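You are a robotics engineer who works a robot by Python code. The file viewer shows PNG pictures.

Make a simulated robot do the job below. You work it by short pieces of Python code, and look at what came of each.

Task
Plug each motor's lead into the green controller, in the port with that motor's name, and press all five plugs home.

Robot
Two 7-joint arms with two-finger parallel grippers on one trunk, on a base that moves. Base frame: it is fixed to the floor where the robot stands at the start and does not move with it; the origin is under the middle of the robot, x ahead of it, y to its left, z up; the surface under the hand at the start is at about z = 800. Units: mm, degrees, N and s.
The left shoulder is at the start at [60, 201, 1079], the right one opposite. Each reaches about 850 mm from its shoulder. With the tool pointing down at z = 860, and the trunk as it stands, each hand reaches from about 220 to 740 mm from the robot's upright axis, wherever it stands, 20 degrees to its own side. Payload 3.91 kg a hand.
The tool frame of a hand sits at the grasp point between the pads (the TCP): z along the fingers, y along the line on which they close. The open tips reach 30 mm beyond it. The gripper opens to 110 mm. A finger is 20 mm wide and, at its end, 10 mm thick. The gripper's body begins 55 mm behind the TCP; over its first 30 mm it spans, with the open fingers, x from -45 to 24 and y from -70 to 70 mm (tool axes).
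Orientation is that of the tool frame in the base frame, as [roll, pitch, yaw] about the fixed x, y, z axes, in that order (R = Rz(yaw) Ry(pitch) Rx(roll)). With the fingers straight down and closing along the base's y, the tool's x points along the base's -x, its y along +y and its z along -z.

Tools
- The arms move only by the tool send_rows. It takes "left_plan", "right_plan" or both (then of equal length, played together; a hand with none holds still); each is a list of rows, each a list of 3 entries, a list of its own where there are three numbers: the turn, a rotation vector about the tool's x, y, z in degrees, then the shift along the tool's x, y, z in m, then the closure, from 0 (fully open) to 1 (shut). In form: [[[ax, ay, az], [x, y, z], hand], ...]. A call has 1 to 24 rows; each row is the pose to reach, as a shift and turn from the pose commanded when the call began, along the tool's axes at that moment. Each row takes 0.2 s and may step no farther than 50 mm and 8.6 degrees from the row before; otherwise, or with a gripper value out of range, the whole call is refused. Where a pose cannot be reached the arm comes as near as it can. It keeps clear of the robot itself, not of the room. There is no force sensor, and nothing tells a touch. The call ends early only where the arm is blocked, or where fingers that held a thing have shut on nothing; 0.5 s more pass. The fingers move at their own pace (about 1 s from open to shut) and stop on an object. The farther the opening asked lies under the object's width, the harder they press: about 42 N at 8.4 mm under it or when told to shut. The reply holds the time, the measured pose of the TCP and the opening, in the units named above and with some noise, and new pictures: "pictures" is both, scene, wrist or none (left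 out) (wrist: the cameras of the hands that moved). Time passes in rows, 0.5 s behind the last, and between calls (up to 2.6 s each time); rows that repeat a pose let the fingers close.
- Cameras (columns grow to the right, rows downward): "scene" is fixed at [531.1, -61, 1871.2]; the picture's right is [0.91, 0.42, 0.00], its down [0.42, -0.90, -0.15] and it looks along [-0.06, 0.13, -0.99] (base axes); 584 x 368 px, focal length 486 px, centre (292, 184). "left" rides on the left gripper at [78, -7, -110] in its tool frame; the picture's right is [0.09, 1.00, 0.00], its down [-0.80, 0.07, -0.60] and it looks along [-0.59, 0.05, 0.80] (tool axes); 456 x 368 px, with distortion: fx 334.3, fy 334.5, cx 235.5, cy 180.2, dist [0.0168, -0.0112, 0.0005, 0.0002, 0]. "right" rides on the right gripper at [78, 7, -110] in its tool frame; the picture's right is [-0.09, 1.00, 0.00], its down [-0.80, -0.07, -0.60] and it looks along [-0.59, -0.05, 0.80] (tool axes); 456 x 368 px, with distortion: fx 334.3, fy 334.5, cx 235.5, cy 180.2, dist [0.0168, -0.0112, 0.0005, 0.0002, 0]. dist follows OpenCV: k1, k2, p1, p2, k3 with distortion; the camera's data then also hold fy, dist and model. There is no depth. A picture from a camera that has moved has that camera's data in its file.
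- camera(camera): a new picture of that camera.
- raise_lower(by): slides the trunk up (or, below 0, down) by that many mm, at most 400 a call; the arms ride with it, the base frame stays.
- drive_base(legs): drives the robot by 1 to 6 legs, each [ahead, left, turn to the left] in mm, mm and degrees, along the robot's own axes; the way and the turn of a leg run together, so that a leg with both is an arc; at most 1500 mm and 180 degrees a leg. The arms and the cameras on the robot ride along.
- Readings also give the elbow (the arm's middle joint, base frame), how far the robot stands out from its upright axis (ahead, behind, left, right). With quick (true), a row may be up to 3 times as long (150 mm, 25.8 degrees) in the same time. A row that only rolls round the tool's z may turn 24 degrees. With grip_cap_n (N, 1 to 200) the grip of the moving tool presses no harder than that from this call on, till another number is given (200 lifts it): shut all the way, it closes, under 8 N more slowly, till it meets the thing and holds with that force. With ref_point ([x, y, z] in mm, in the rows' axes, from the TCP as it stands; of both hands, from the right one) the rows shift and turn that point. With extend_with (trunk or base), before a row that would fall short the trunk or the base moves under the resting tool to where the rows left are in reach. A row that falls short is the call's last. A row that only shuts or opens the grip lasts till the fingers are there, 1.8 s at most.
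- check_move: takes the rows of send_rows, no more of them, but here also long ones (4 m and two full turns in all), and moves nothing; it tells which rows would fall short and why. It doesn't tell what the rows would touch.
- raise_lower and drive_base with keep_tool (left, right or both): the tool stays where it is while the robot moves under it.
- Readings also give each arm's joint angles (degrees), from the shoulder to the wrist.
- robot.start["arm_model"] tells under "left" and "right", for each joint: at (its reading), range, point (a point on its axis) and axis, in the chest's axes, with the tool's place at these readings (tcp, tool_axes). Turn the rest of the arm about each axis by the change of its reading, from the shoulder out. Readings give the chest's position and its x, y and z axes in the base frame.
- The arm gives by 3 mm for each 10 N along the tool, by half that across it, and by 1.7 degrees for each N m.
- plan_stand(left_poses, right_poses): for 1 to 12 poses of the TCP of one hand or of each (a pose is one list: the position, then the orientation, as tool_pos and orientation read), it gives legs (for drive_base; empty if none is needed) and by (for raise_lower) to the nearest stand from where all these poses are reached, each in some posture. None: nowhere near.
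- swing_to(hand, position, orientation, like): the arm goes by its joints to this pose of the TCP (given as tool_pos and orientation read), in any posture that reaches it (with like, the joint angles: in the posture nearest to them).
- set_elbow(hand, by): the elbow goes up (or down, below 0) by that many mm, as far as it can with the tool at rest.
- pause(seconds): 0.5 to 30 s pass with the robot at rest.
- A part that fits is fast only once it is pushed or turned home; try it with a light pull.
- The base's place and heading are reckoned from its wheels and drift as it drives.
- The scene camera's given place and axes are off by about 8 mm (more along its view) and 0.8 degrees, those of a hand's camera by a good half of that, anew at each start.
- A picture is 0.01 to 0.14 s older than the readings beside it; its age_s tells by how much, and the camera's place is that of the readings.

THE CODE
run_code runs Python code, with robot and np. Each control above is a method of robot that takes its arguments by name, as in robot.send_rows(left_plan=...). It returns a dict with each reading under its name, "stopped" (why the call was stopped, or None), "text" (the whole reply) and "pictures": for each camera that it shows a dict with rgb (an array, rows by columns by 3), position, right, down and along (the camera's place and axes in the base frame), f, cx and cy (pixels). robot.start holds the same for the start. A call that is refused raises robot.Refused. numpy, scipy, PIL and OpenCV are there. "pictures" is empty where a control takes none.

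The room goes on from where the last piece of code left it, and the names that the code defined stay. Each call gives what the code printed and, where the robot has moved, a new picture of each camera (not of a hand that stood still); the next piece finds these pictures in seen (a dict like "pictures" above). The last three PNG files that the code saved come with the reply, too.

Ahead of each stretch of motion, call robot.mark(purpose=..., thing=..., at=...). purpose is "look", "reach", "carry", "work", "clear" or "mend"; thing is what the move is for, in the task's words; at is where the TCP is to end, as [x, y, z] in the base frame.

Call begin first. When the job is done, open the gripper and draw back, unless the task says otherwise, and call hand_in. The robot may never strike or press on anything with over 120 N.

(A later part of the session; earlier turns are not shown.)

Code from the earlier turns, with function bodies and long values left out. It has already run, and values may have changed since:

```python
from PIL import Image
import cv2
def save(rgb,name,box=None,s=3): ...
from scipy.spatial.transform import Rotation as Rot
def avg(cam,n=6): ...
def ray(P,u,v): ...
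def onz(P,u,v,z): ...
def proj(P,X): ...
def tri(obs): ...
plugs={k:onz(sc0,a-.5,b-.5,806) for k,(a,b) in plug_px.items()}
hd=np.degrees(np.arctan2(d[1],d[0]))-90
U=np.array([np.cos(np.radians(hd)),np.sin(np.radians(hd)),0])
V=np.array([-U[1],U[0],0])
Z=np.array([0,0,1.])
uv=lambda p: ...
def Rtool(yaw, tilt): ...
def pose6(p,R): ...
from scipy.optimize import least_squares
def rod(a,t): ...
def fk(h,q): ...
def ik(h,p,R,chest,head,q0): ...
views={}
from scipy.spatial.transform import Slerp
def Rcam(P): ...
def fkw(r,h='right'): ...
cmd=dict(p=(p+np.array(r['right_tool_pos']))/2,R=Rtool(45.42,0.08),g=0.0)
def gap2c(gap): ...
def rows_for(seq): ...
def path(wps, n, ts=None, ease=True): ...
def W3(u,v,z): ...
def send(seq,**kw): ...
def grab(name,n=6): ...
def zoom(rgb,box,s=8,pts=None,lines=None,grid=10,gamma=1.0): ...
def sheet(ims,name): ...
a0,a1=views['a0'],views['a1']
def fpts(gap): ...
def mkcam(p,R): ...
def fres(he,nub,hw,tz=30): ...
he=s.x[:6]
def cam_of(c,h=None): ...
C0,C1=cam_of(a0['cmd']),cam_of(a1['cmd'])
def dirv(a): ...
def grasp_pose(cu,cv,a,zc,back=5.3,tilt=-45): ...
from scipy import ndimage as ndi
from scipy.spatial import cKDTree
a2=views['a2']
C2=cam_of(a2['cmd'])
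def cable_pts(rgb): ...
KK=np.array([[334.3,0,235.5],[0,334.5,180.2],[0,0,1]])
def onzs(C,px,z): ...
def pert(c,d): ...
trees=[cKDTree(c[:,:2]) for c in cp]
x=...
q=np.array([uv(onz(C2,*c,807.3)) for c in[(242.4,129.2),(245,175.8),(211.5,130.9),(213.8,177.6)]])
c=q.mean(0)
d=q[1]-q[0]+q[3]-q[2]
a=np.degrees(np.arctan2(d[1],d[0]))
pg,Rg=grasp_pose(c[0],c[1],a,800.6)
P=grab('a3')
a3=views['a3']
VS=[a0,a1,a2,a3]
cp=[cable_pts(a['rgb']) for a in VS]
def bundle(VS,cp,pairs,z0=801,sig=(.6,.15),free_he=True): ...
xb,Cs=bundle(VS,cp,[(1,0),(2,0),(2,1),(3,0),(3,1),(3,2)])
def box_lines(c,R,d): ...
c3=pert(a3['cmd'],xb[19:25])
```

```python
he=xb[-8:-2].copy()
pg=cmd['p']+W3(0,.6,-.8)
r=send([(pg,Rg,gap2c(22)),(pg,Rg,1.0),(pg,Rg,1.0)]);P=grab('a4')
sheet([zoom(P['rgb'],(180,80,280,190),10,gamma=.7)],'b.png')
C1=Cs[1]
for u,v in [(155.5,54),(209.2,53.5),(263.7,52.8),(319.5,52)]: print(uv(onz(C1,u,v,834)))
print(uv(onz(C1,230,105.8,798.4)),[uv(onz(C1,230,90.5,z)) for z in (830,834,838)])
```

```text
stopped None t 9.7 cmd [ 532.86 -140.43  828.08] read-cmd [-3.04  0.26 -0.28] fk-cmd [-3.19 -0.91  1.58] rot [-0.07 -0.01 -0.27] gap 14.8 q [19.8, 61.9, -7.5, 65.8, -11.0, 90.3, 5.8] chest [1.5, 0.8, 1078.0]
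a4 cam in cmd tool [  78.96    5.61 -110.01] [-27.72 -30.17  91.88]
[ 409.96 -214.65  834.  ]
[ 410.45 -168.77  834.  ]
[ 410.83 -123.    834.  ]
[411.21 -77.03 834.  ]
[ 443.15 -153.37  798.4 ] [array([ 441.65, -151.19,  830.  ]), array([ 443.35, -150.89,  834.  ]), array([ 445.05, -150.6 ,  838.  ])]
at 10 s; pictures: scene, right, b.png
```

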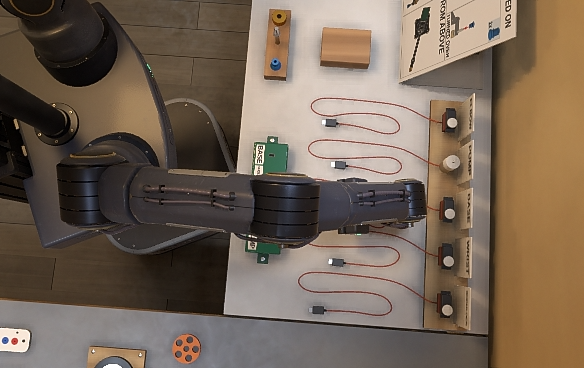

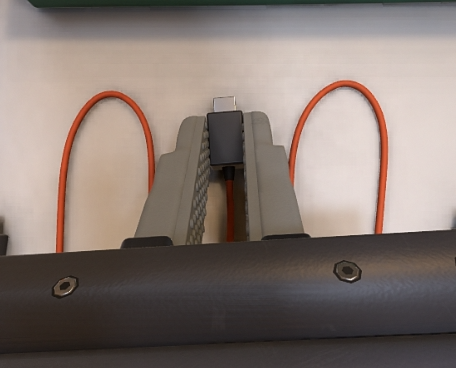

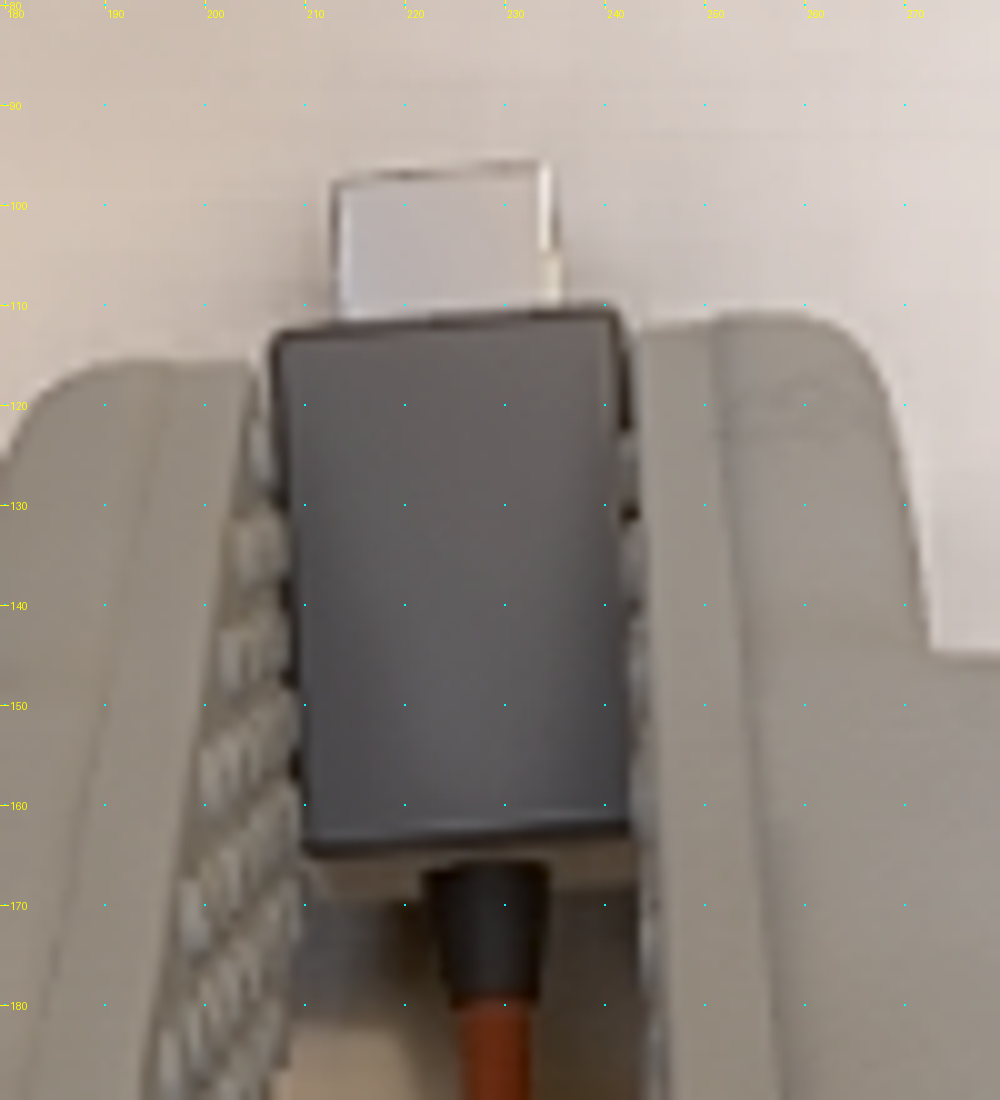

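```python
a4=views['a4'];C4=cam_of(a4['cmd'])
tipw=onz(C4,223.7,96.4,806.2)-2*Z;TIP=cmd['R'].inv().apply(tipw-cmd['p']);print('TIP',TIP)
names=['BASE','SHOULDER','ELBOW','WRIST','PUMP']
portH={k:W3(411.65-.41*i,-31.15-45.87*i,834) for i,k in enumerate(names)}
Ri=Rtool(hd+89.5,45)
def sm(t): t=np.clip(t,0,1);return t*t*(3-2*t)
def soft(t,k=.7): t=np.clip(t,0,1);return t-k*np.sin(2*np.pi*t)/(2*np.pi)
def bez(Ps,t):
    Ps=[np.array(p,float) for p in Ps]
    while len(Ps)>1: Ps=[a*(1-t)+b*t for a,b in zip(Ps,Ps[1:])]
    return Ps[0]
def arc(ref,ctrl,R1,g1,n,r0=0.,r1=1.,g_t=(0,1)):
    p0=cmd['p']+cmd['R'].apply(ref);fr=Slerp([0,1],Rot.concatenate([cmd['R'],R1]));seq=[]
    for i in range(1,n+1):
        t=i/n;R=fr(float(np.clip(soft((t-r0)/(r1-r0),.3),0,1)))
        seq.append((bez([p0]+list(ctrl),soft(t,.5))-R.apply(ref),R,cmd['g']+(g1-cmd['g'])*float(np.clip((t-g_t[0])/(g_t[1]-g_t[0]),0,1))))
    return seq
HULL=np.array([[x,y,z] for x in(-45,24) for y in(-70,0,70) for z in(-55,-85)]+[[x,y,z] for x,z in((95,-88),(110,-110)) for y in(-25,35)]+[[x,y,30] for x in(-10,10) for y in(-24,24)])
def report(seq):
    pr=(cmd['p'],cmd['R'])
    print('low body',[int((p+R.apply(HULL[:-4]))[:,2].min()) for p,R,g in seq]);print('low tips',[int((p+R.apply(HULL[-4:]))[:,2].min()) for p,R,g in seq])
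    s=[pr]+[a[:2] for a in seq];print('max step',max(np.linalg.norm(a[0]-b[0]) for a,b in zip(s,s[1:])),max(np.degrees((a[1].inv()*b[1]).magnitude()) for a,b in zip(s,s[1:])))
    t=robot.check_move(right_plan=rows_for(seq))['text'];print(t);return t.startswith('every')
pt=portH['BASE']
seq=arc(TIP,[tipw+80*Z,pt+75*Z+10*U-10*V,pt+22*Z],Ri,1.0,22,.08,.95)
if report(seq):
    robot.mark(purpose='carry',thing="BASE motor's plug to the BASE port",at=list(pt-Ri.apply(TIP)))
    r=send(seq);P=grab('a5');save(P['rgb'],'a.png',None,3);zoom(P['rgb'],(160,20,290,190),8,gamma=.7,pts=proj(cam_of(cmd),np.array(list(portH.values())))).save('b.png')
```

```text
TIP [10.57 -0.08 44.34]
low body [840, 846, 855, 864, 875, 887, 900, 913, 926, 939, 950, 954, 953, 951, 948, 943, 935, 923, 912, 902, 893, 889]
low tips [805, 810, 817, 824, 832, 841, 851, 860, 870, 878, 885, 889, 890, 890, 888, 886, 882, 879, 876, 873, 870, 866]
max step 15.744759425957799 7.935609945261344
every row is in reach
stopped None t 14.6 cmd [411.36 -55.03 894.83] read-cmd [-1.78  0.07  1.07] fk-cmd [-2.57  0.71  2.15] rot [-0.3   0.07 -0.09] gap 14.8 q [72.0, 35.0, 45.6, 130.1, 9.3, 20.5, -109.8] chest [1.0, 0.8, 1079.0]
a5 cam in cmd tool [  77.35    6.63 -110.55] [-27.34 -29.93  91.75]
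at 15 s; pictures: scene, right, a.png, b.png
```

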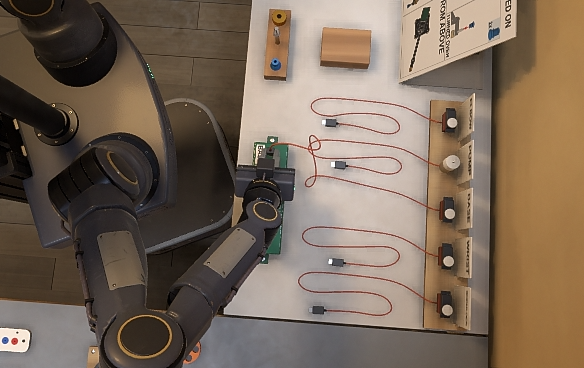

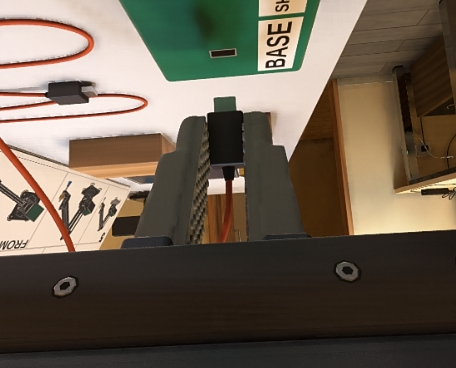

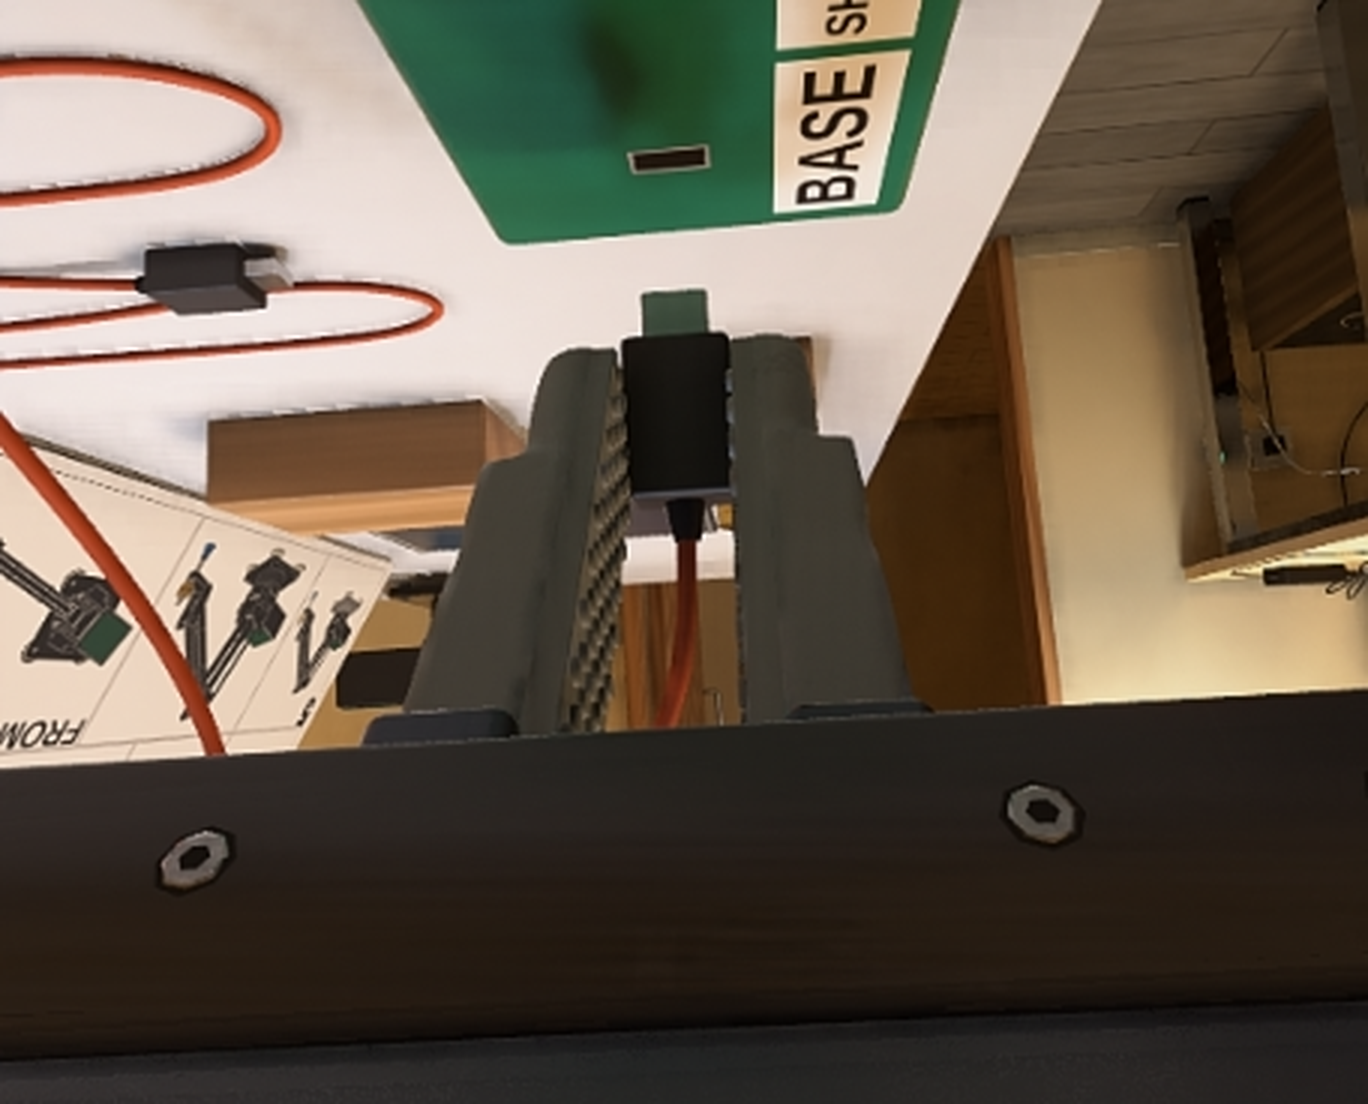

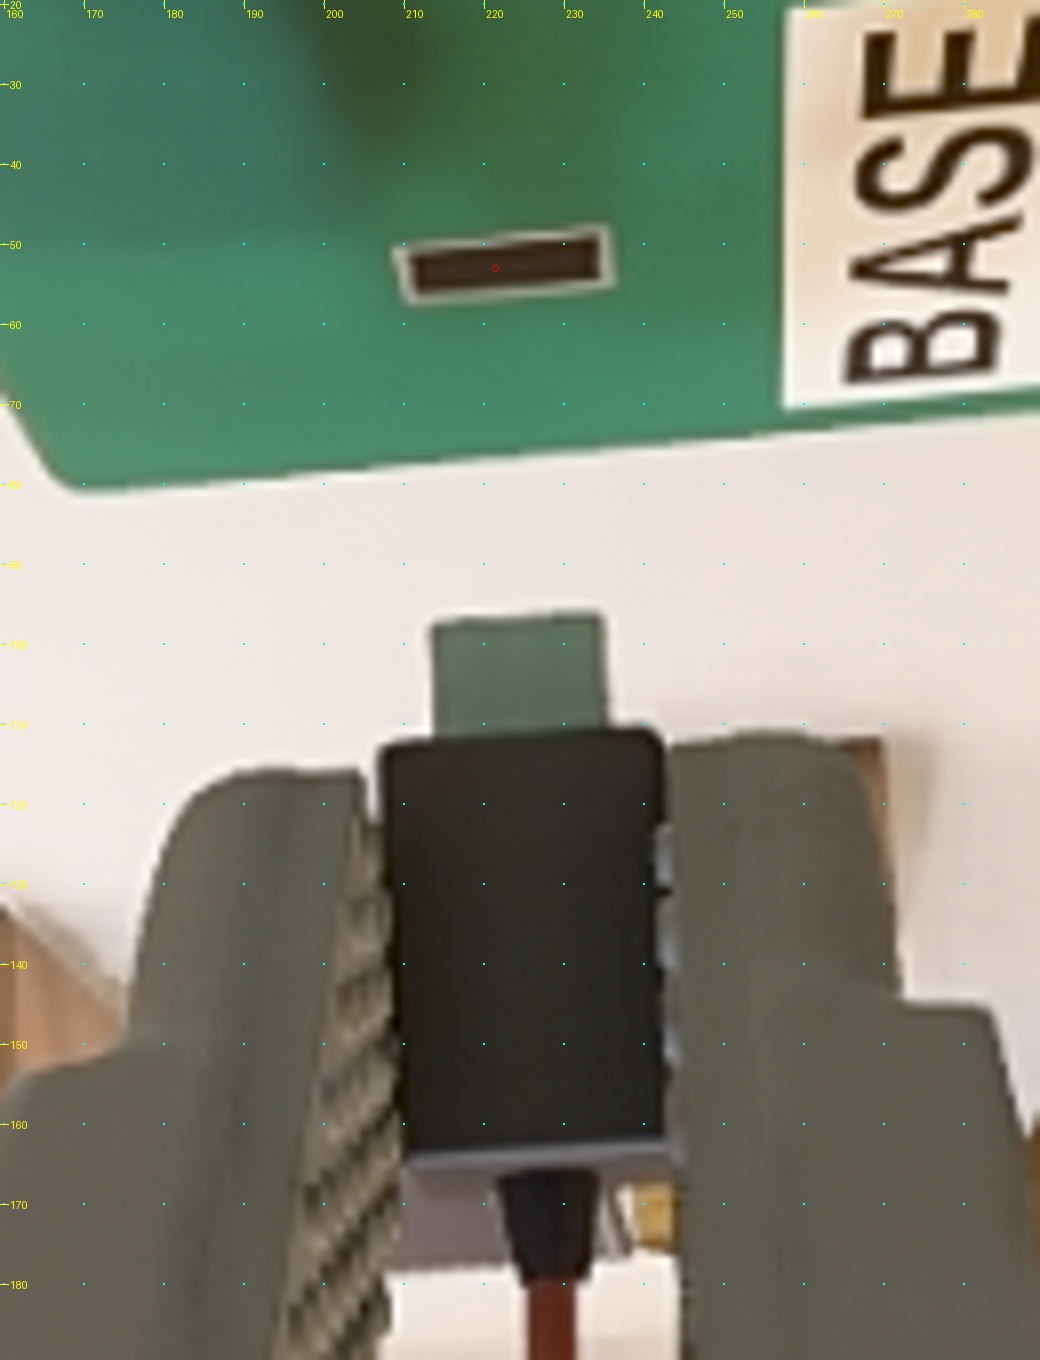

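```python
a5=views['a5']
def lin(rgb): return (rgb.astype(float))
def find_edges(img,px,nm,pol,w=2.5,thr=6):
    s=np.arange(-w-1,w+1.01,.125);Q=px[:,None,:]+s[None,:,None]*nm[:,None,:]
    pr=ndi.map_coordinates(img,[Q[...,1],Q[...,0]],order=3,mode='nearest');g=ndi.gaussian_filter1d(pr,4,axis=1,order=1)*8*np.reshape(pol,(-1,1))
    g[:,np.abs(s)>w+.13]=-1e9;k=g.argmax(1);i=np.arange(len(k));ok=(g[i,k]>thr)&(np.abs(s[k])<w)
    a,b,c=g[i,k-1],g[i,k],g[i,np.minimum(k+1,len(s)-1)];t=s[k]+.125*np.clip(.5*(a-c)/(a-2*b+c-1e-12),-1,1)
    ok&=(px[:,0]>3)&(px[:,0]<452)&(px[:,1]>3)&(px[:,1]<252-px[:,0]*.062)
    return px+t[:,None]*nm,ok
# controller model: u0,v0,z0,yaw,pitch,lab_u0,lab_u1,lab_hw,port_hu,port_hv,half_w,end_v,uc
cm=np.array([411.65,-31.15,834,-.5,45.87,-16.5,-33,21.5,5.5,2.6,32,30,-36.])
def ctl_pts(m,C):
    e1,e2=dirv(m[3]),dirv(m[3]+90);O=W3(*m[:3]);out=[]
    def seg(a,b,n,pol,ch,N,tag):
        for t in np.linspace(0,1,N): out.append((a[0]+(b[0]-a[0])*t,a[1]+(b[1]-a[1])*t,n[0],n[1],pol,ch,tag))
    for i in range(5):
        v=-i*m[4]
        seg((m[5],v-19),(m[5],v+19),(1,0),-1,0,12,0);seg((m[6],v-19),(m[6],v+19),(-1,0),-1,0,12,0)
        for s in(-1,1):
            seg((m[5]-2,v+s*m[7]),(m[6]+2,v+s*m[7]),(0,s),-1,0,6,0)
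            seg((-4,v+s*m[9]),(4,v+s*m[9]),(0,s),1,1,6,10+i);seg((s*m[8],v-1),(s*m[8],v+1),(s,0),1,1,3,10+i)
    seg((m[10],22),(m[10],-4*m[4]-22),(1,0),1,0,60,1);seg((m[12],22),(m[12],-4*m[4]-22),(-1,0),1,0,60,1);seg((m[12]+5,m[11]),(m[10]-5,m[11]),(0,1),1,0,20,2)
    o=np.array(out);X=O+o[:,:1]*e1+o[:,1:2]*e2;N=o[:,2:3]*e1+o[:,3:4]*e2;Tn=np.cross(Z,N)
    p=proj(C,X);t=proj(C,X+.2*Tn)-p;n=np.stack([t[:,1],-t[:,0]],1);n/=np.linalg.norm(n,axis=1)[:,None];n*=np.sign(((proj(C,X+.2*N)-p)*n).sum(1))[:,None]
    d=X-C['position'];front=(d@C['along'])>.7*np.linalg.norm(d,axis=1)
    return p,n,o[:,4],o[:,5],o[:,6],front
def ctl_obs(P,C,m,w=2.5):
    p,n,pol,ch,tag,fr=ctl_pts(m,C);p=np.clip(p,-50,600);im=lin(P['rgb'])
    e0,k0=find_edges(im@[.3,.59,.11],p,n,pol,w);e1,k1=find_edges(im@[.3,.59,.11],p,n,pol,min(w,1.8))
    return np.where(ch[:,None]==0,e0,e1),n,np.where(ch==0,k0,k1)&fr,tag
ims=[]
for P,C,box in[(a1,Cs[1],(110,0,430,110)),(a5,cam_of(a5['cmd']),(110,0,430,110))]:
    p,n,pol,ch,tag,fr=ctl_pts(cm,C);ims.append(zoom(P['rgb'],box,5,pts=p[fr],grid=0))
o=Image.new('RGB',(1600,1100));o.paste(ims[0],(0,0));o.paste(ims[1],(0,550));o.save('a.png')
```

```text
at 15 s; pictures: a.png
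```

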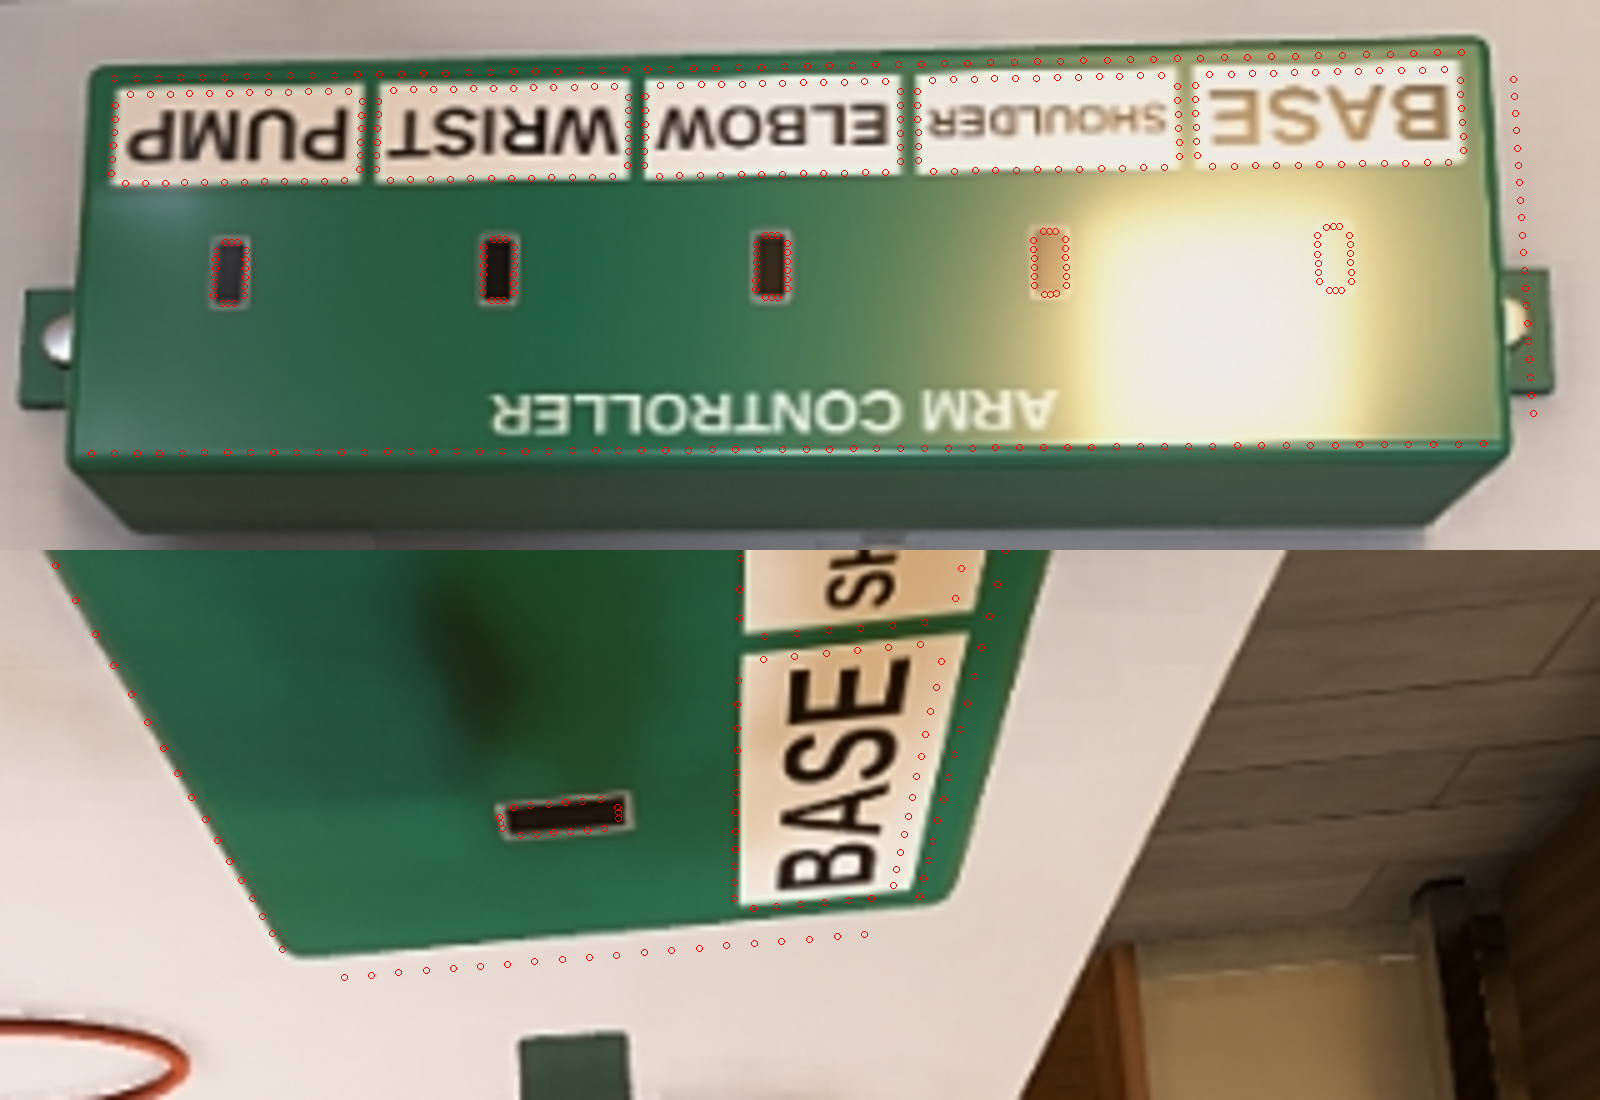

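```python
cm=np.array([411.65,-31.15,834,-.5,45.87,-16.6,-34.4,21.8,5.5,2.5,33,26.5,-39.5,2.5])
def ctl_pts(m,C):
    e1,e2=dirv(m[3]),dirv(m[3]+90);O=W3(*m[:3]);out=[];cc=C['position']-O;cu,cv,cz=cc@e1,cc@e2,cc[2]
    def seg(a,b,n,pol,ch,N,tag):
        t=np.linspace(0,1,N);out.append(np.c_[a[0]+(b[0]-a[0])*t,a[1]+(b[1]-a[1])*t,np.tile([n[0],n[1],pol,ch,tag],(N,1))])
    for i in range(5):
        v=-i*m[4]
        seg((m[5],v-19),(m[5],v+19),(1,0),-1,0,12,0);seg((m[6],v-19),(m[6],v+19),(-1,0),-1,0,12,0)
        for s in(-1,1):
            seg((m[5]-2,v+s*m[7]),(m[6]+2,v+s*m[7]),(0,s),-1,0,6,0)
            seg((-4,v+s*m[9]),(4,v+s*m[9]),(0,s),1,1,6,10+i);seg((s*m[8],v-1),(s*m[8],v+1),(s,0),1,1,3,10+i)
    sil=lambda w,s,c:w+s*m[13]*(np.tan((np.pi/2-np.arctan2(max(s*(w-c),0),cz))/2)-1)
    a=sil(m[10],1,cu);seg((a,20),(a,-4*m[4]-20),(1,0),1,0,60,1 if cu<m[10] else -1)
    a=sil(m[12],-1,cu);seg((a,20),(a,-4*m[4]-20),(-1,0),1,0,60,1)
    a=sil(m[11],1,cv);seg((m[12]+6,a),(m[10]-6,a),(0,1),1,0,20,2)
    w=-4*m[4]-m[11];a=sil(w,-1,cv);seg((m[12]+6,a),(m[10]-6,a),(0,-1),1,0,20,2 if cv>w else -1)
    o=np.concatenate(out);X=O+o[:,:1]*e1+o[:,1:2]*e2;N=o[:,2:3]*e1+o[:,3:4]*e2;Tn=np.cross(Z,N)
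    d=X-C['position'];front=((d@C['along'])>.7*np.linalg.norm(d,axis=1))&(o[:,6]>=0)
    p=proj(C,X);t=proj(C,X+.2*Tn)-p;n=np.stack([t[:,1],-t[:,0]],1);n/=np.linalg.norm(n,axis=1)[:,None];n*=np.sign(((proj(C,X+.2*N)-p)*n).sum(1))[:,None]
    return p,n,o[:,4],o[:,5],o[:,6],front
x=np.r_[cm,.6,0,0,0,0,0,0,0];cm0=cm.copy()
for it in range(3):
    cams=lambda x:[Cs[1],cam_of(pert(a5['cmd'],x[14:20]))]
    O=[ctl_obs(P,C,x[:14],2.5 if it==0 else 1.5) for P,C in zip((a1,a5),cams(x))]
    def f(x):
        o=[]
        for j,(C,(e,n,k,tag)) in enumerate(zip(cams(x),O)):
            p,_,pol,*_=ctl_pts(x[:14],C);o.append((((p-e)*n).sum(1)+pol*x[20+j])[k]/.25)
        return np.r_[np.concatenate(o),x[14:20]/[1,1,1,.2,.2,.2],(x[13]-2.5)/.5,x[20:]/.2,(x[10]-33)/2]
    s=least_squares(f,x,loss='soft_l1');x=s.x
print(x,np.std(s.fun)*.25,[o[2].sum() for o in O]);cov=np.linalg.inv(s.jac.T@s.jac)
w=np.zeros(22);w[1]=1;w[15]=-1;w[17]=-39*np.pi/180*1;print('sd v',np.sqrt(w@cov@w))
cm=x[:14].copy();c5=pert(a5['cmd'],x[14:20])
def port_w(i): return W3(*cm[:3])-i*cm[4]*dirv(cm[3]+90)
print('tip-port',uv(c5['p']+c5['R'].apply(TIP)-port_w(0)))
# plug body as rounded box: silhouette edges
def box_sil(C,c,R,d,r,N=9):
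    M=R.as_matrix();o=C['position'];ps=[];ns=[];vis=[];tags=[]
    for ax in range(3):
        b,e=[(1,2),(0,2),(0,1)][ax]
        for sb in(-1,1):
            for se in(-1,1):
                m=c+M[:,b]*sb*(d[b]/2-r)+M[:,e]*se*(d[e]/2-r);n=np.cross(M[:,ax],m-o);n/=np.linalg.norm(n)
                if n@(M[:,b]*sb+M[:,e]*se)<0:n=-n
                t=np.linspace(-1,1,N)[:,None]*(d[ax]/2-2.2);X=m+n*r+t*M[:,ax];p=proj(C,X);tt=p[-1]-p[0];nn=np.array([tt[1],-tt[0]])/np.linalg.norm(tt)
                nn*=np.sign((proj(C,X[0]+n)[0]-p[0])@nn);ok=np.full(N,(n@M[:,b]*sb>0)&(n@M[:,e]*se>0)&(np.linalg.norm(tt)>5))
                if ax==1 and sb==1: ok&=np.abs(t[:,0])>4.5
                ps.append(p);ns.append(np.tile(nn,(N,1)));vis.append(ok)
    return np.concatenate(ps),np.concatenate(ns),np.concatenate(vis)
Rz=lambda a:Rot.from_euler('z',hd+a,degrees=True)
PL={'BASE':[513.5,-142,4.9]}
for k,(a,b,c_,d_) in {'WRIST':(166,43.5,170.5,24),'PUMP':(346.5,102.5,353.5,85),'ELBOW':(427,109,437,93)}.items():
    p=uv(onz(Cs[0],a,b,810));q=uv(onz(Cs[0],c_,d_,806));PL[k]=[p[0],p[1],np.degrees(np.arctan2(*(p-q)[1::-1]))]
p=uv(onz(Cs[1],10.3,200,810));PL['SHOULDER']=[p[0],p[1]-7.6,3];print(PL)
C5=cam_of(c5)
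VO=[('BASE',a0,Cs[0]),('BASE',a1,Cs[1]),('BASE',a2,Cs[2]),('BASE',a3,Cs[3]),('WRIST',a0,Cs[0]),('WRIST',a2,Cs[2]),('WRIST',a3,Cs[3]),('PUMP',a0,Cs[0]),('ELBOW',a0,Cs[0]),('ELBOW',a5,C5),('SHOULDER',a1,Cs[1])]
kk=list(PL);x=np.r_[24,16,12,1,804.4,0,np.concatenate([PL[k] for k in kk])]
def sil(x,k,C):
    q=x[6+3*kk.index(k):][:3];return box_sil(C,W3(q[0],q[1],x[4]),Rz(q[2]),x[:3],x[3])
for it in range(3):
    O=[]
    for k,P,C in VO:
        p,n,vis=sil(x,k,C);e,ok=find_edges(lin(P['rgb'])@[.3,.59,.11],p,n,np.ones(len(p)),2.5 if it==0 else 1.2,15);O.append((e,n,ok&vis))
    f=lambda x:np.r_[np.concatenate([(((sil(x,k,C)[0]-e)*n).sum(1)+x[5])[ok] for (k,P,C),(e,n,ok) in zip(VO,O)])/.25,(x[3]-1)/.3,x[5]/.2]
    s=least_squares(f,x,loss='soft_l1');x=s.x
print(x[:6],np.sqrt(np.diag(np.linalg.inv(s.jac.T@s.jac)))[:6],np.std(s.fun)*.25,[o[2].sum() for o in O]);PL={k:x[6+3*i:9+3*i] for i,k in enumerate(kk)};print(PL);BX=x[:6].copy()
```

```text
[411.13 -31.01 833.37  -0.43  45.94 -16.34 -34.3   21.54   5.49   2.39  34.14  27.85 -40.33   3.25   0.42  -0.09  -0.24  -0.01   0.37  -0.18  -0.09  -0.15] 0.17118793653395523 [np.int64(351), np.int64(112)]
sd v 0.7333188263106154
tip-port [ 0.77 -0.24 22.39]
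{'BASE': [513.5, -142, 4.9], 'WRIST': [np.float64(568.3956200530772), np.float64(-250.9801305061802), np.float64(0.8026461527366252)], 'PUMP': [np.float64(561.6349200761518), np.float64(-36.81687586781135), np.float64(5.131323219225183)], 'ELBOW': [np.float64(536.6294937390803), np.float64(57.50955836339841), np.float64(-1.6246315504758333)], 'SHOULDER': [np.float64(532.4705162653507), np.float64(-354.9062732706905), 3]}
[ 23.65  15.96  11.88   1.23 803.93   0.03] [0.16 0.09 0.22 0.23 0.09 0.07] 0.27184644777323985 [np.int64(22), np.int64(29), np.int64(27), np.int64(31), np.int64(22), np.int64(14), np.int64(4), np.int64(27), np.int64(23), np.int64(33), np.int64(24)]
{'BASE': array([ 513.33, -142.08,    4.44]), 'WRIST': array([ 568.46, -251.87,   -2.39]), 'PUMP': array([564.15, -37.34,  -1.98]), 'ELBOW': array([537.05,  58.26,  -0.78]), 'SHOULDER': array([ 532.06, -354.89,    0.33])}
at 15 s; pictures: none, as the robot has not moved
```

```python
tipw=onz(C4,224.1,96.4,805.95)-2*Z;TIP=a4['cmd']['R'].inv().apply(tipw-a4['cmd']['p']);print(TIP)
def locate(P,d0,used=()):
    x=np.r_[d0,-.12]
    for it in range(3):
        e,n,k,tag=ctl_obs(P,cam_of(pert(P['cmd'],x[:6])),cm,[3,1.8,1.3][it])
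        k&=~((e[:,0]>150)&(e[:,0]<292)&(e[:,1]>106))&~((e[:,0]>209)&(e[:,0]<239)&(e[:,1]>P.get('tiprow',96)-3.5))&~np.isin(tag,[10+i for i in used])
        def f(x):
            p,_,pol,*_=ctl_pts(cm,cam_of(pert(P['cmd'],x[:6])))
            return np.r_[(((p-e)*n).sum(1)+pol*x[6])[k]/.25,(x[:6]-d0)/[2,2,2,.25,.25,.25],(x[6]+.12)/.05]
        s=least_squares(f,x,loss='soft_l1');x=s.x
    print('locate',x,'n',k.sum(),'rms',round(np.std(s.fun)*.25,2));P['d']=x[:6];P['edges']=e[k];return pert(P['cmd'],x[:6])
c5=locate(a5,np.array([.4,0,-.2,0,.3,-.1]))
err=c5['p']+c5['R'].apply(TIP)-port_w(0);print(uv(err))
r=send(path([(cmd['p']-err+2.5*Z,cmd['R'],1.)],4));P=grab('a6');c=locate(P,a5['d']);print('tip-port',uv(c['p']+c['R'].apply(TIP)-port_w(0)))
zoom(P['rgb'],(185,70,265,130),16,gamma=.7).save('b.png')
```

```text
[10.45  0.08 44.58]
locate [ 0.45 -0.11 -0.23 -0.    0.39 -0.18 -0.15] n 112 rms 0.19
[ 0.62 -0.01 22.31]
stopped None t 15.7 cmd [410.74 -55.02 875.02] read-cmd [-0.44  1.39  0.68] fk-cmd [-2.37  0.95  1.71] rot [-0.3   0.22 -0.05] gap 14.8 q [70.9, 39.0, 42.9, 129.6, 7.4, 17.6, -110.7] chest [1.1, 0.8, 1079.0]
a6 cam in cmd tool [  77.      7.08 -110.49] [-27.45 -30.04  91.69]
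locate [ 0.31  0.02 -0.34 -0.05  0.52 -0.23 -0.13] n 127 rms 0.2
tip-port [-0.2   0.1   2.37]
at 16 s; pictures: scene, right, b.png
```

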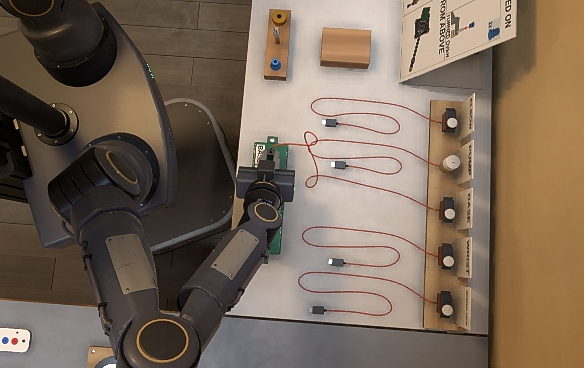

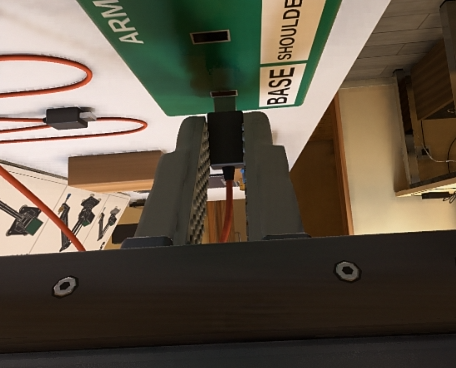

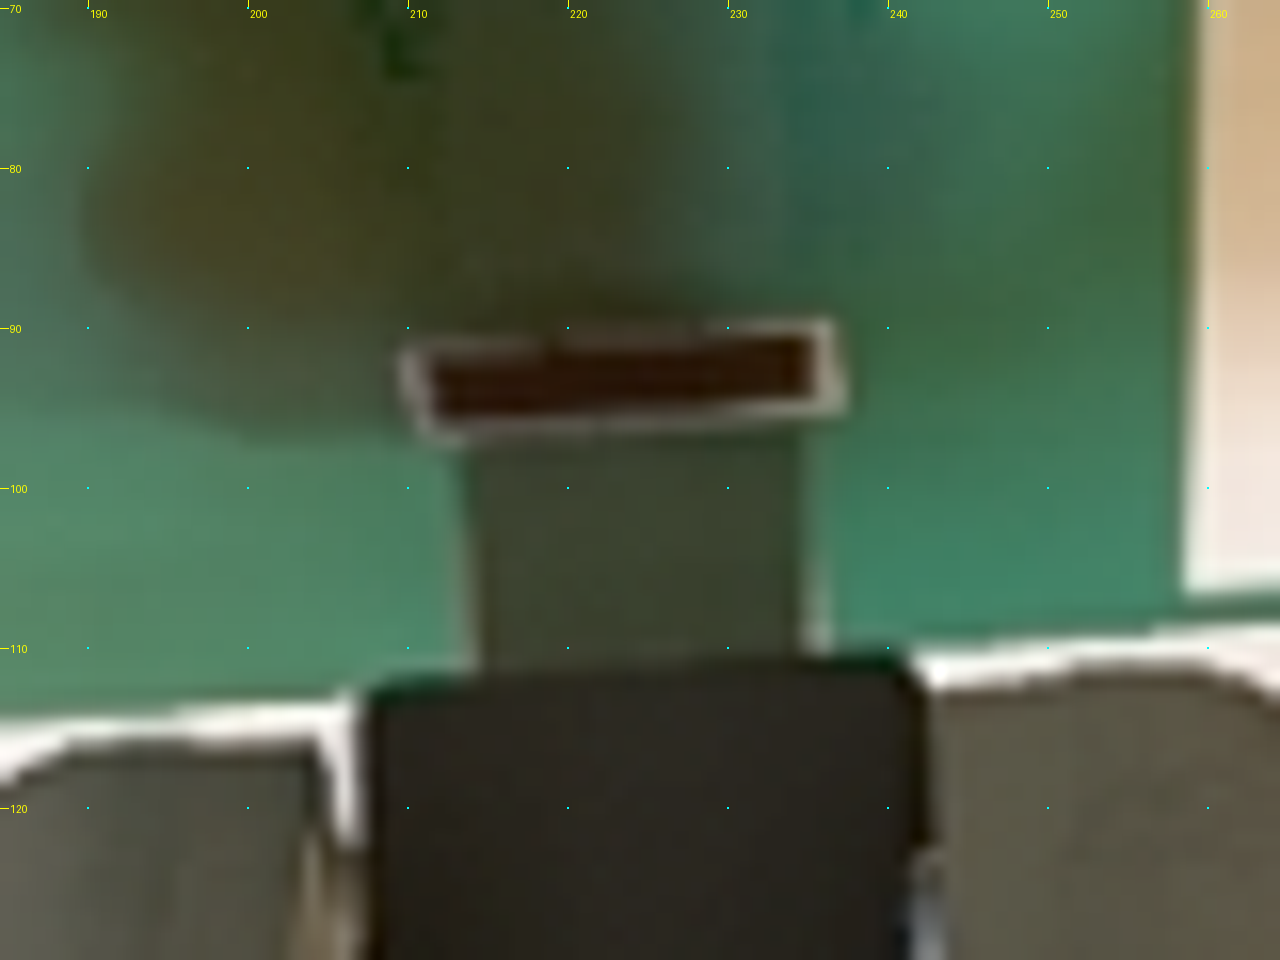

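```python
def look(name,i,used=None,box=(185,70,265,185),s=10):
    d0=[v['d'] for v in views.values() if 'd' in v][-1]
    P=grab(name);c=locate(P,d0,range(i+1) if used is None else used);e=uv(c['p']+c['R'].apply(TIP)-port_w(i));print('tip-port',e);P['e']=e
    return zoom(P['rgb'],box,s,gamma=.6)
robot.mark(purpose='work',thing="press the BASE plug home",at=list(cmd['p']-10.5*Z))
r=send(path([(cmd['p']+W3(.2,-.05,-7.5),cmd['R'],1.)],4));look('a7',0).save('b.png')
```

```text
stopped None t 16.8 cmd [410.94 -55.07 867.52] read-cmd [-1.87  0.73  1.18] fk-cmd [-2.79  1.52  3.6 ] rot [0.2  0.14 0.08] gap 14.8 q [71.1, 40.5, 42.5, 129.3, 6.8, 17.0, -111.4] chest [0.8, 1.0, 1079.1]
a7 cam in cmd tool [  75.94    6.64 -109.86] [-27.67 -30.16  91.61]
locate [-0.28 -2.36  1.56  0.32  0.32 -0.18 -0.15] n 87 rms 0.18
tip-port [-0.48 -2.07 -3.07]
at 17 s; pictures: scene, right, b.png
```

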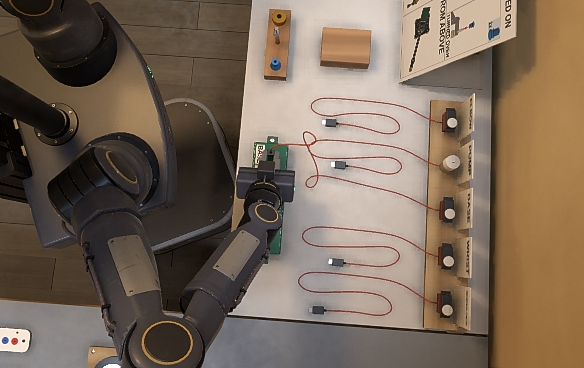

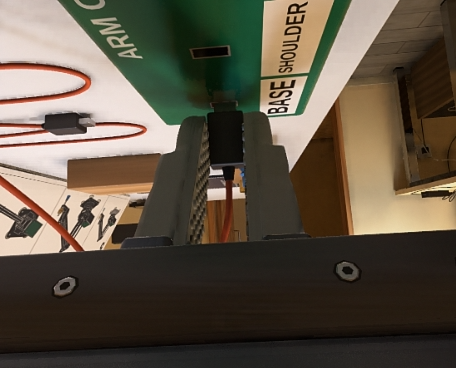

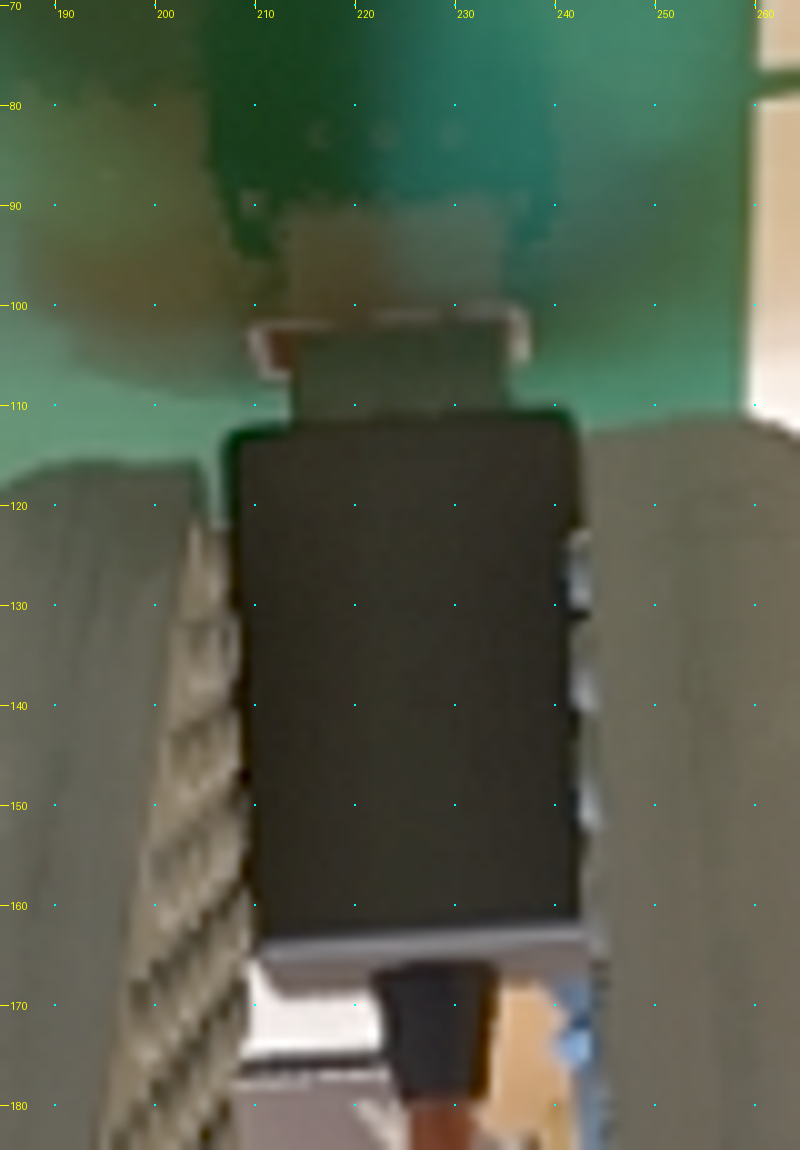

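```python
def locate(P,d0,used=(),quiet=False):
    best=None
    for dz in (0,1.5,3,4.5,6,7.5,9,-1.5,-3):
        x=np.r_[d0,-.13];x[2]+=dz
        for it in range(3):
            e,n,k,tag=ctl_obs(P,cam_of(pert(P['cmd'],x[:6])),cm,[3,1.8,1.3][it])
            k&=~((e[:,0]>150)&(e[:,0]<292)&(e[:,1]>107))&~((e[:,0]>209)&(e[:,0]<239)&(e[:,1]>P.get('tiprow',96)-3.5))&~np.isin(tag,[10+i for i in used])
            def f(x):
                p,_,pol,*_=ctl_pts(cm,cam_of(pert(P['cmd'],x[:6])))
                return np.r_[(((p-e)*n).sum(1)+pol*x[6])[k]/.25,(x[:6]-d0)/[3,3,8,.8,.3,.3],(x[6]+.13)/.05]
            s=least_squares(f,x,loss='soft_l1',max_nfev=15);x=s.x
        sc=(np.abs(s.fun[:-7])<1.6).sum()
        if best is None or sc>best[0]: best=(sc,x,np.std(s.fun)*.25)
    sc,x,rms=best;print('locate',x,'n',sc,'rms',round(rms,2));P['d']=x[:6];return pert(P['cmd'],x[:6])
DF=views['a6']['d'].copy()
def look(name,i,used=None,box=(185,70,265,185),s=10):
    P=grab(name);c=locate(P,DF,range(i+1) if used is None else used);e=uv(c['p']+c['R'].apply(TIP)-port_w(i));print('tip-port',e);P['e']=e
    return zoom(P['rgb'],box,s,gamma=.6)
c=locate(views['a7'],DF,[0]);print(uv(c['p']+c['R'].apply(TIP)-port_w(0)))
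```

```text
locate [-0.17  0.7   1.6   0.44  0.4  -0.21 -0.13] n 105 rms 0.21
[-0.41  1.06 -2.98]
at 17 s; pictures: none, as the robot has not moved
```

```python
r=send(path([(cmd['p']+W3(0,1.0,-7),cmd['R'],1.)],4));look('a8',0).save('b.png')
```

```text
stopped None t 17.9 cmd [410.94 -54.07 860.52] read-cmd [-2.1   0.25  4.28] fk-cmd [-2.88  0.7   5.08] rot [ 0.2  -0.   -0.16] gap 14.8 q [70.8, 41.7, 41.8, 129.0, 6.3, 16.3, -111.7] chest [0.6, 0.6, 1079.2]
a8 cam in cmd tool [  75.99    6.52 -112.03] [-27.68 -30.41  91.53]
locate [-0.01 -0.24  3.    0.41  0.32 -0.25 -0.14] n 119 rms 0.22
tip-port [-0.18  1.11 -8.6 ]
at 18 s; pictures: scene, right, b.png
```

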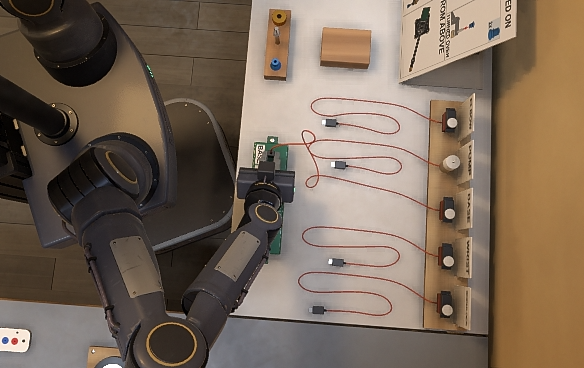

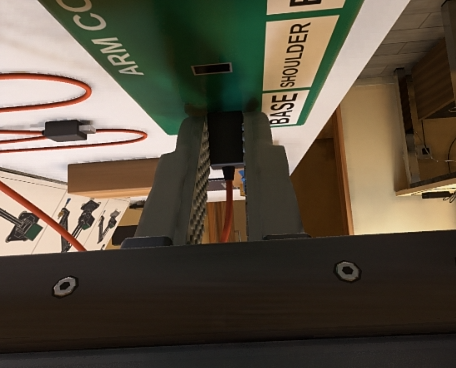

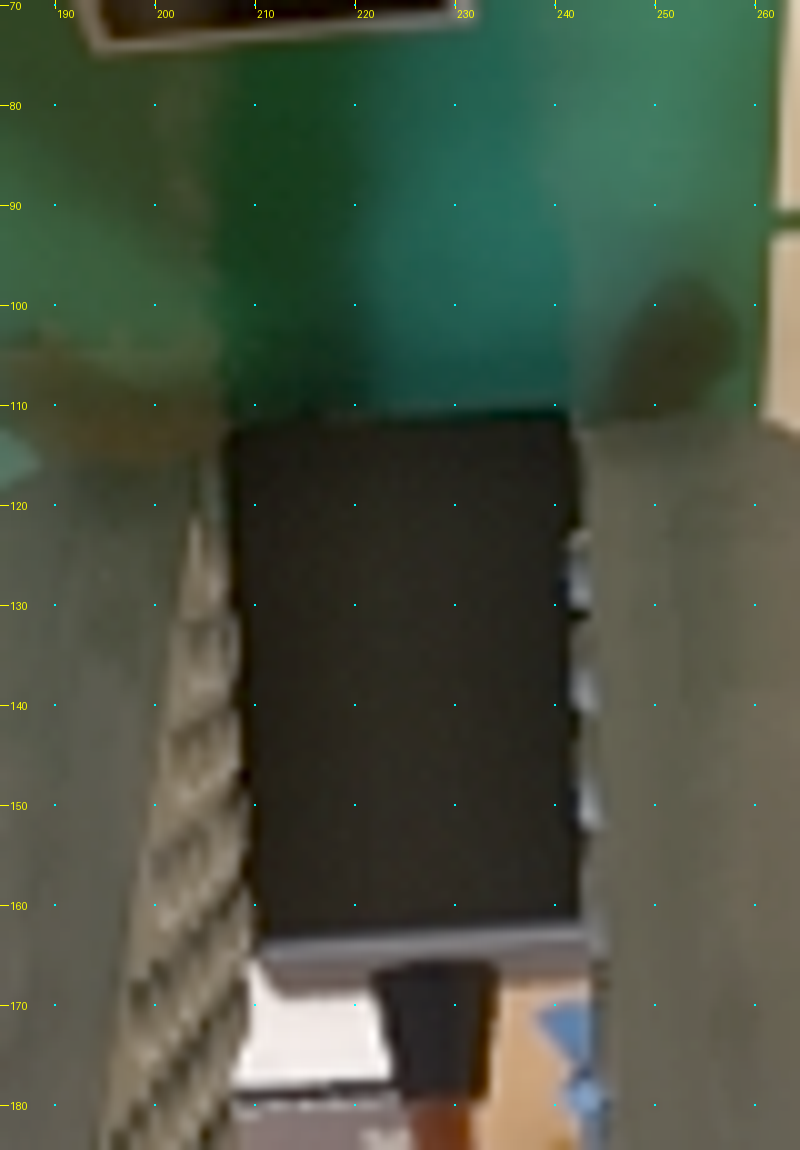

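```python
r=send(path([(cmd['p']+W3(0,.6,-3),cmd['R'],1.)],2));sheet([zoom(views['a8']['rgb'],(180,50,280,185),7,gamma=.6),look('a9',0,box=(180,50,280,185),s=7)],'b.png')
```

```text
stopped None t 18.3 cmd [410.94 -53.47 857.52] read-cmd [-2.1  -0.35  7.18] fk-cmd [-2.52 -0.17  8.24] rot [ 0.4  -0.07  0.07] gap 14.8 q [71.0, 41.9, 41.9, 128.9, 6.2, 16.3, -111.9] chest [0.4, 0.5, 1079.7]
a9 cam in cmd tool [  75.22    7.74 -114.23] [-27.8  -30.45  91.35]
locate [-0.04 -0.89  5.93  0.5   0.26 -0.22 -0.15] n 117 rms 0.22
tip-port [-0.18  1.11 -8.62]
at 18 s; pictures: scene, b.png
```

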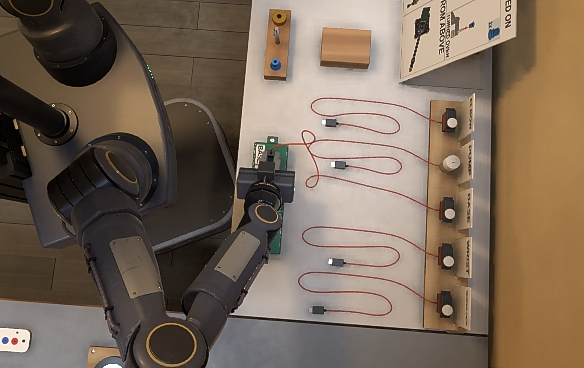

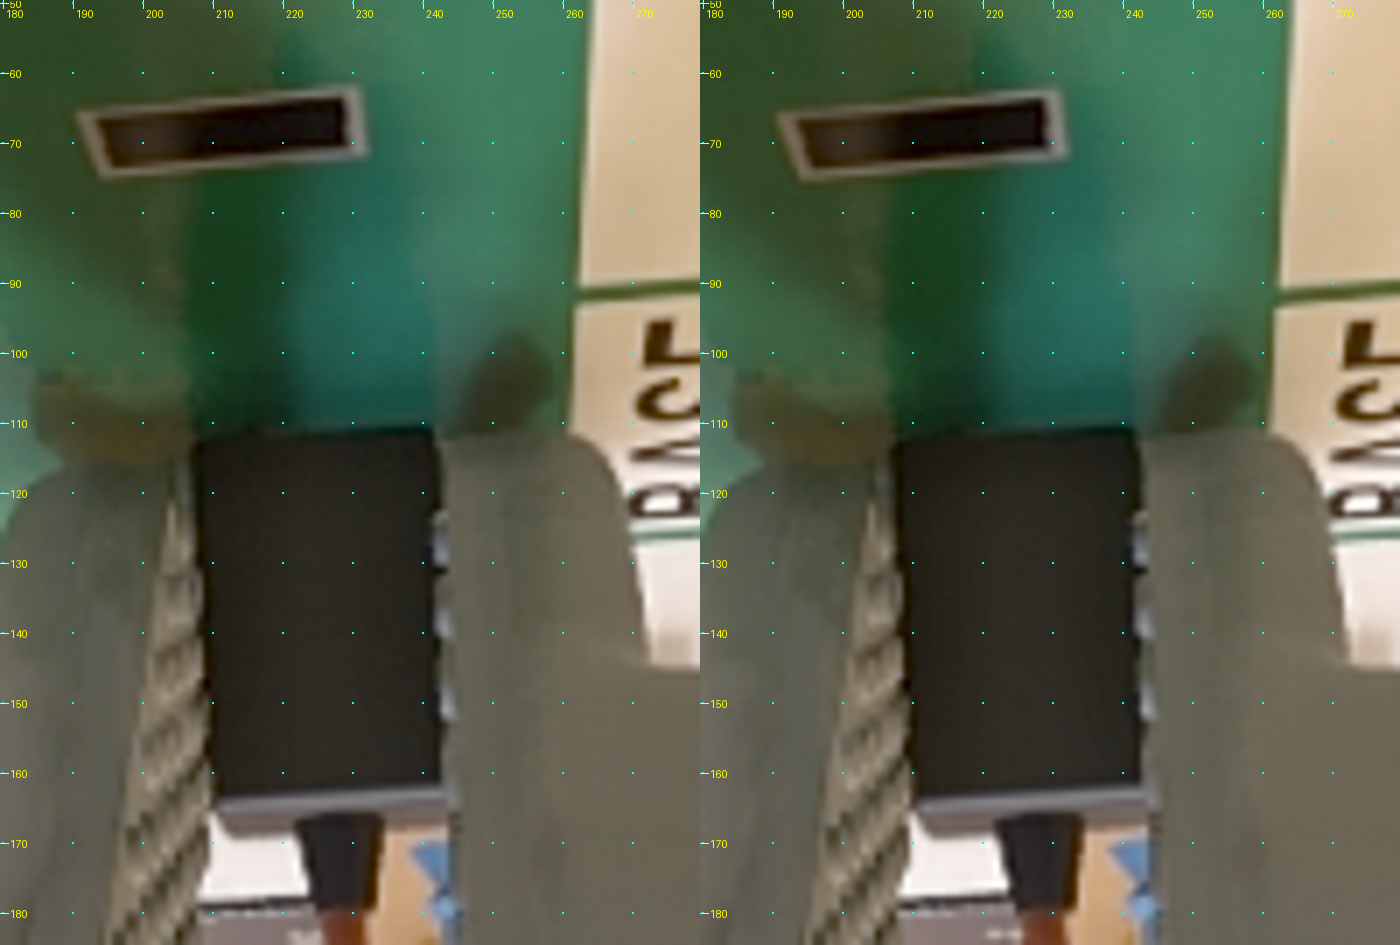

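```python
robot.mark(purpose='work',thing="light pull on the BASE plug",at=list(W3(410.9,-54.5,865.4)))
r=send(path([(W3(410.9,-54.5,865.4),cmd['R'],1.)],3));look('a10',0,box=(180,50,280,185),s=7).save('b.png')
```

```text
stopped None t 19.1 cmd [410.9 -54.5 865.4] read-cmd [-1.96  0.96 -0.5 ] fk-cmd [-2.25  0.29 -0.5 ] rot [-0.1   0.21 -0.15] gap 14.8 q [70.5, 41.2, 41.6, 129.1, 6.3, 16.3, -111.2] chest [1.3, 0.7, 1078.1]
a10 cam in cmd tool [  79.06    6.92 -109.19] [-27.39 -30.06  91.83]
locate [ 0.09  0.41 -1.73  0.05  0.45 -0.29 -0.14] n 118 rms 0.22
tip-port [-0.2   1.08 -8.59]
at 19 s; pictures: scene, b.png
```

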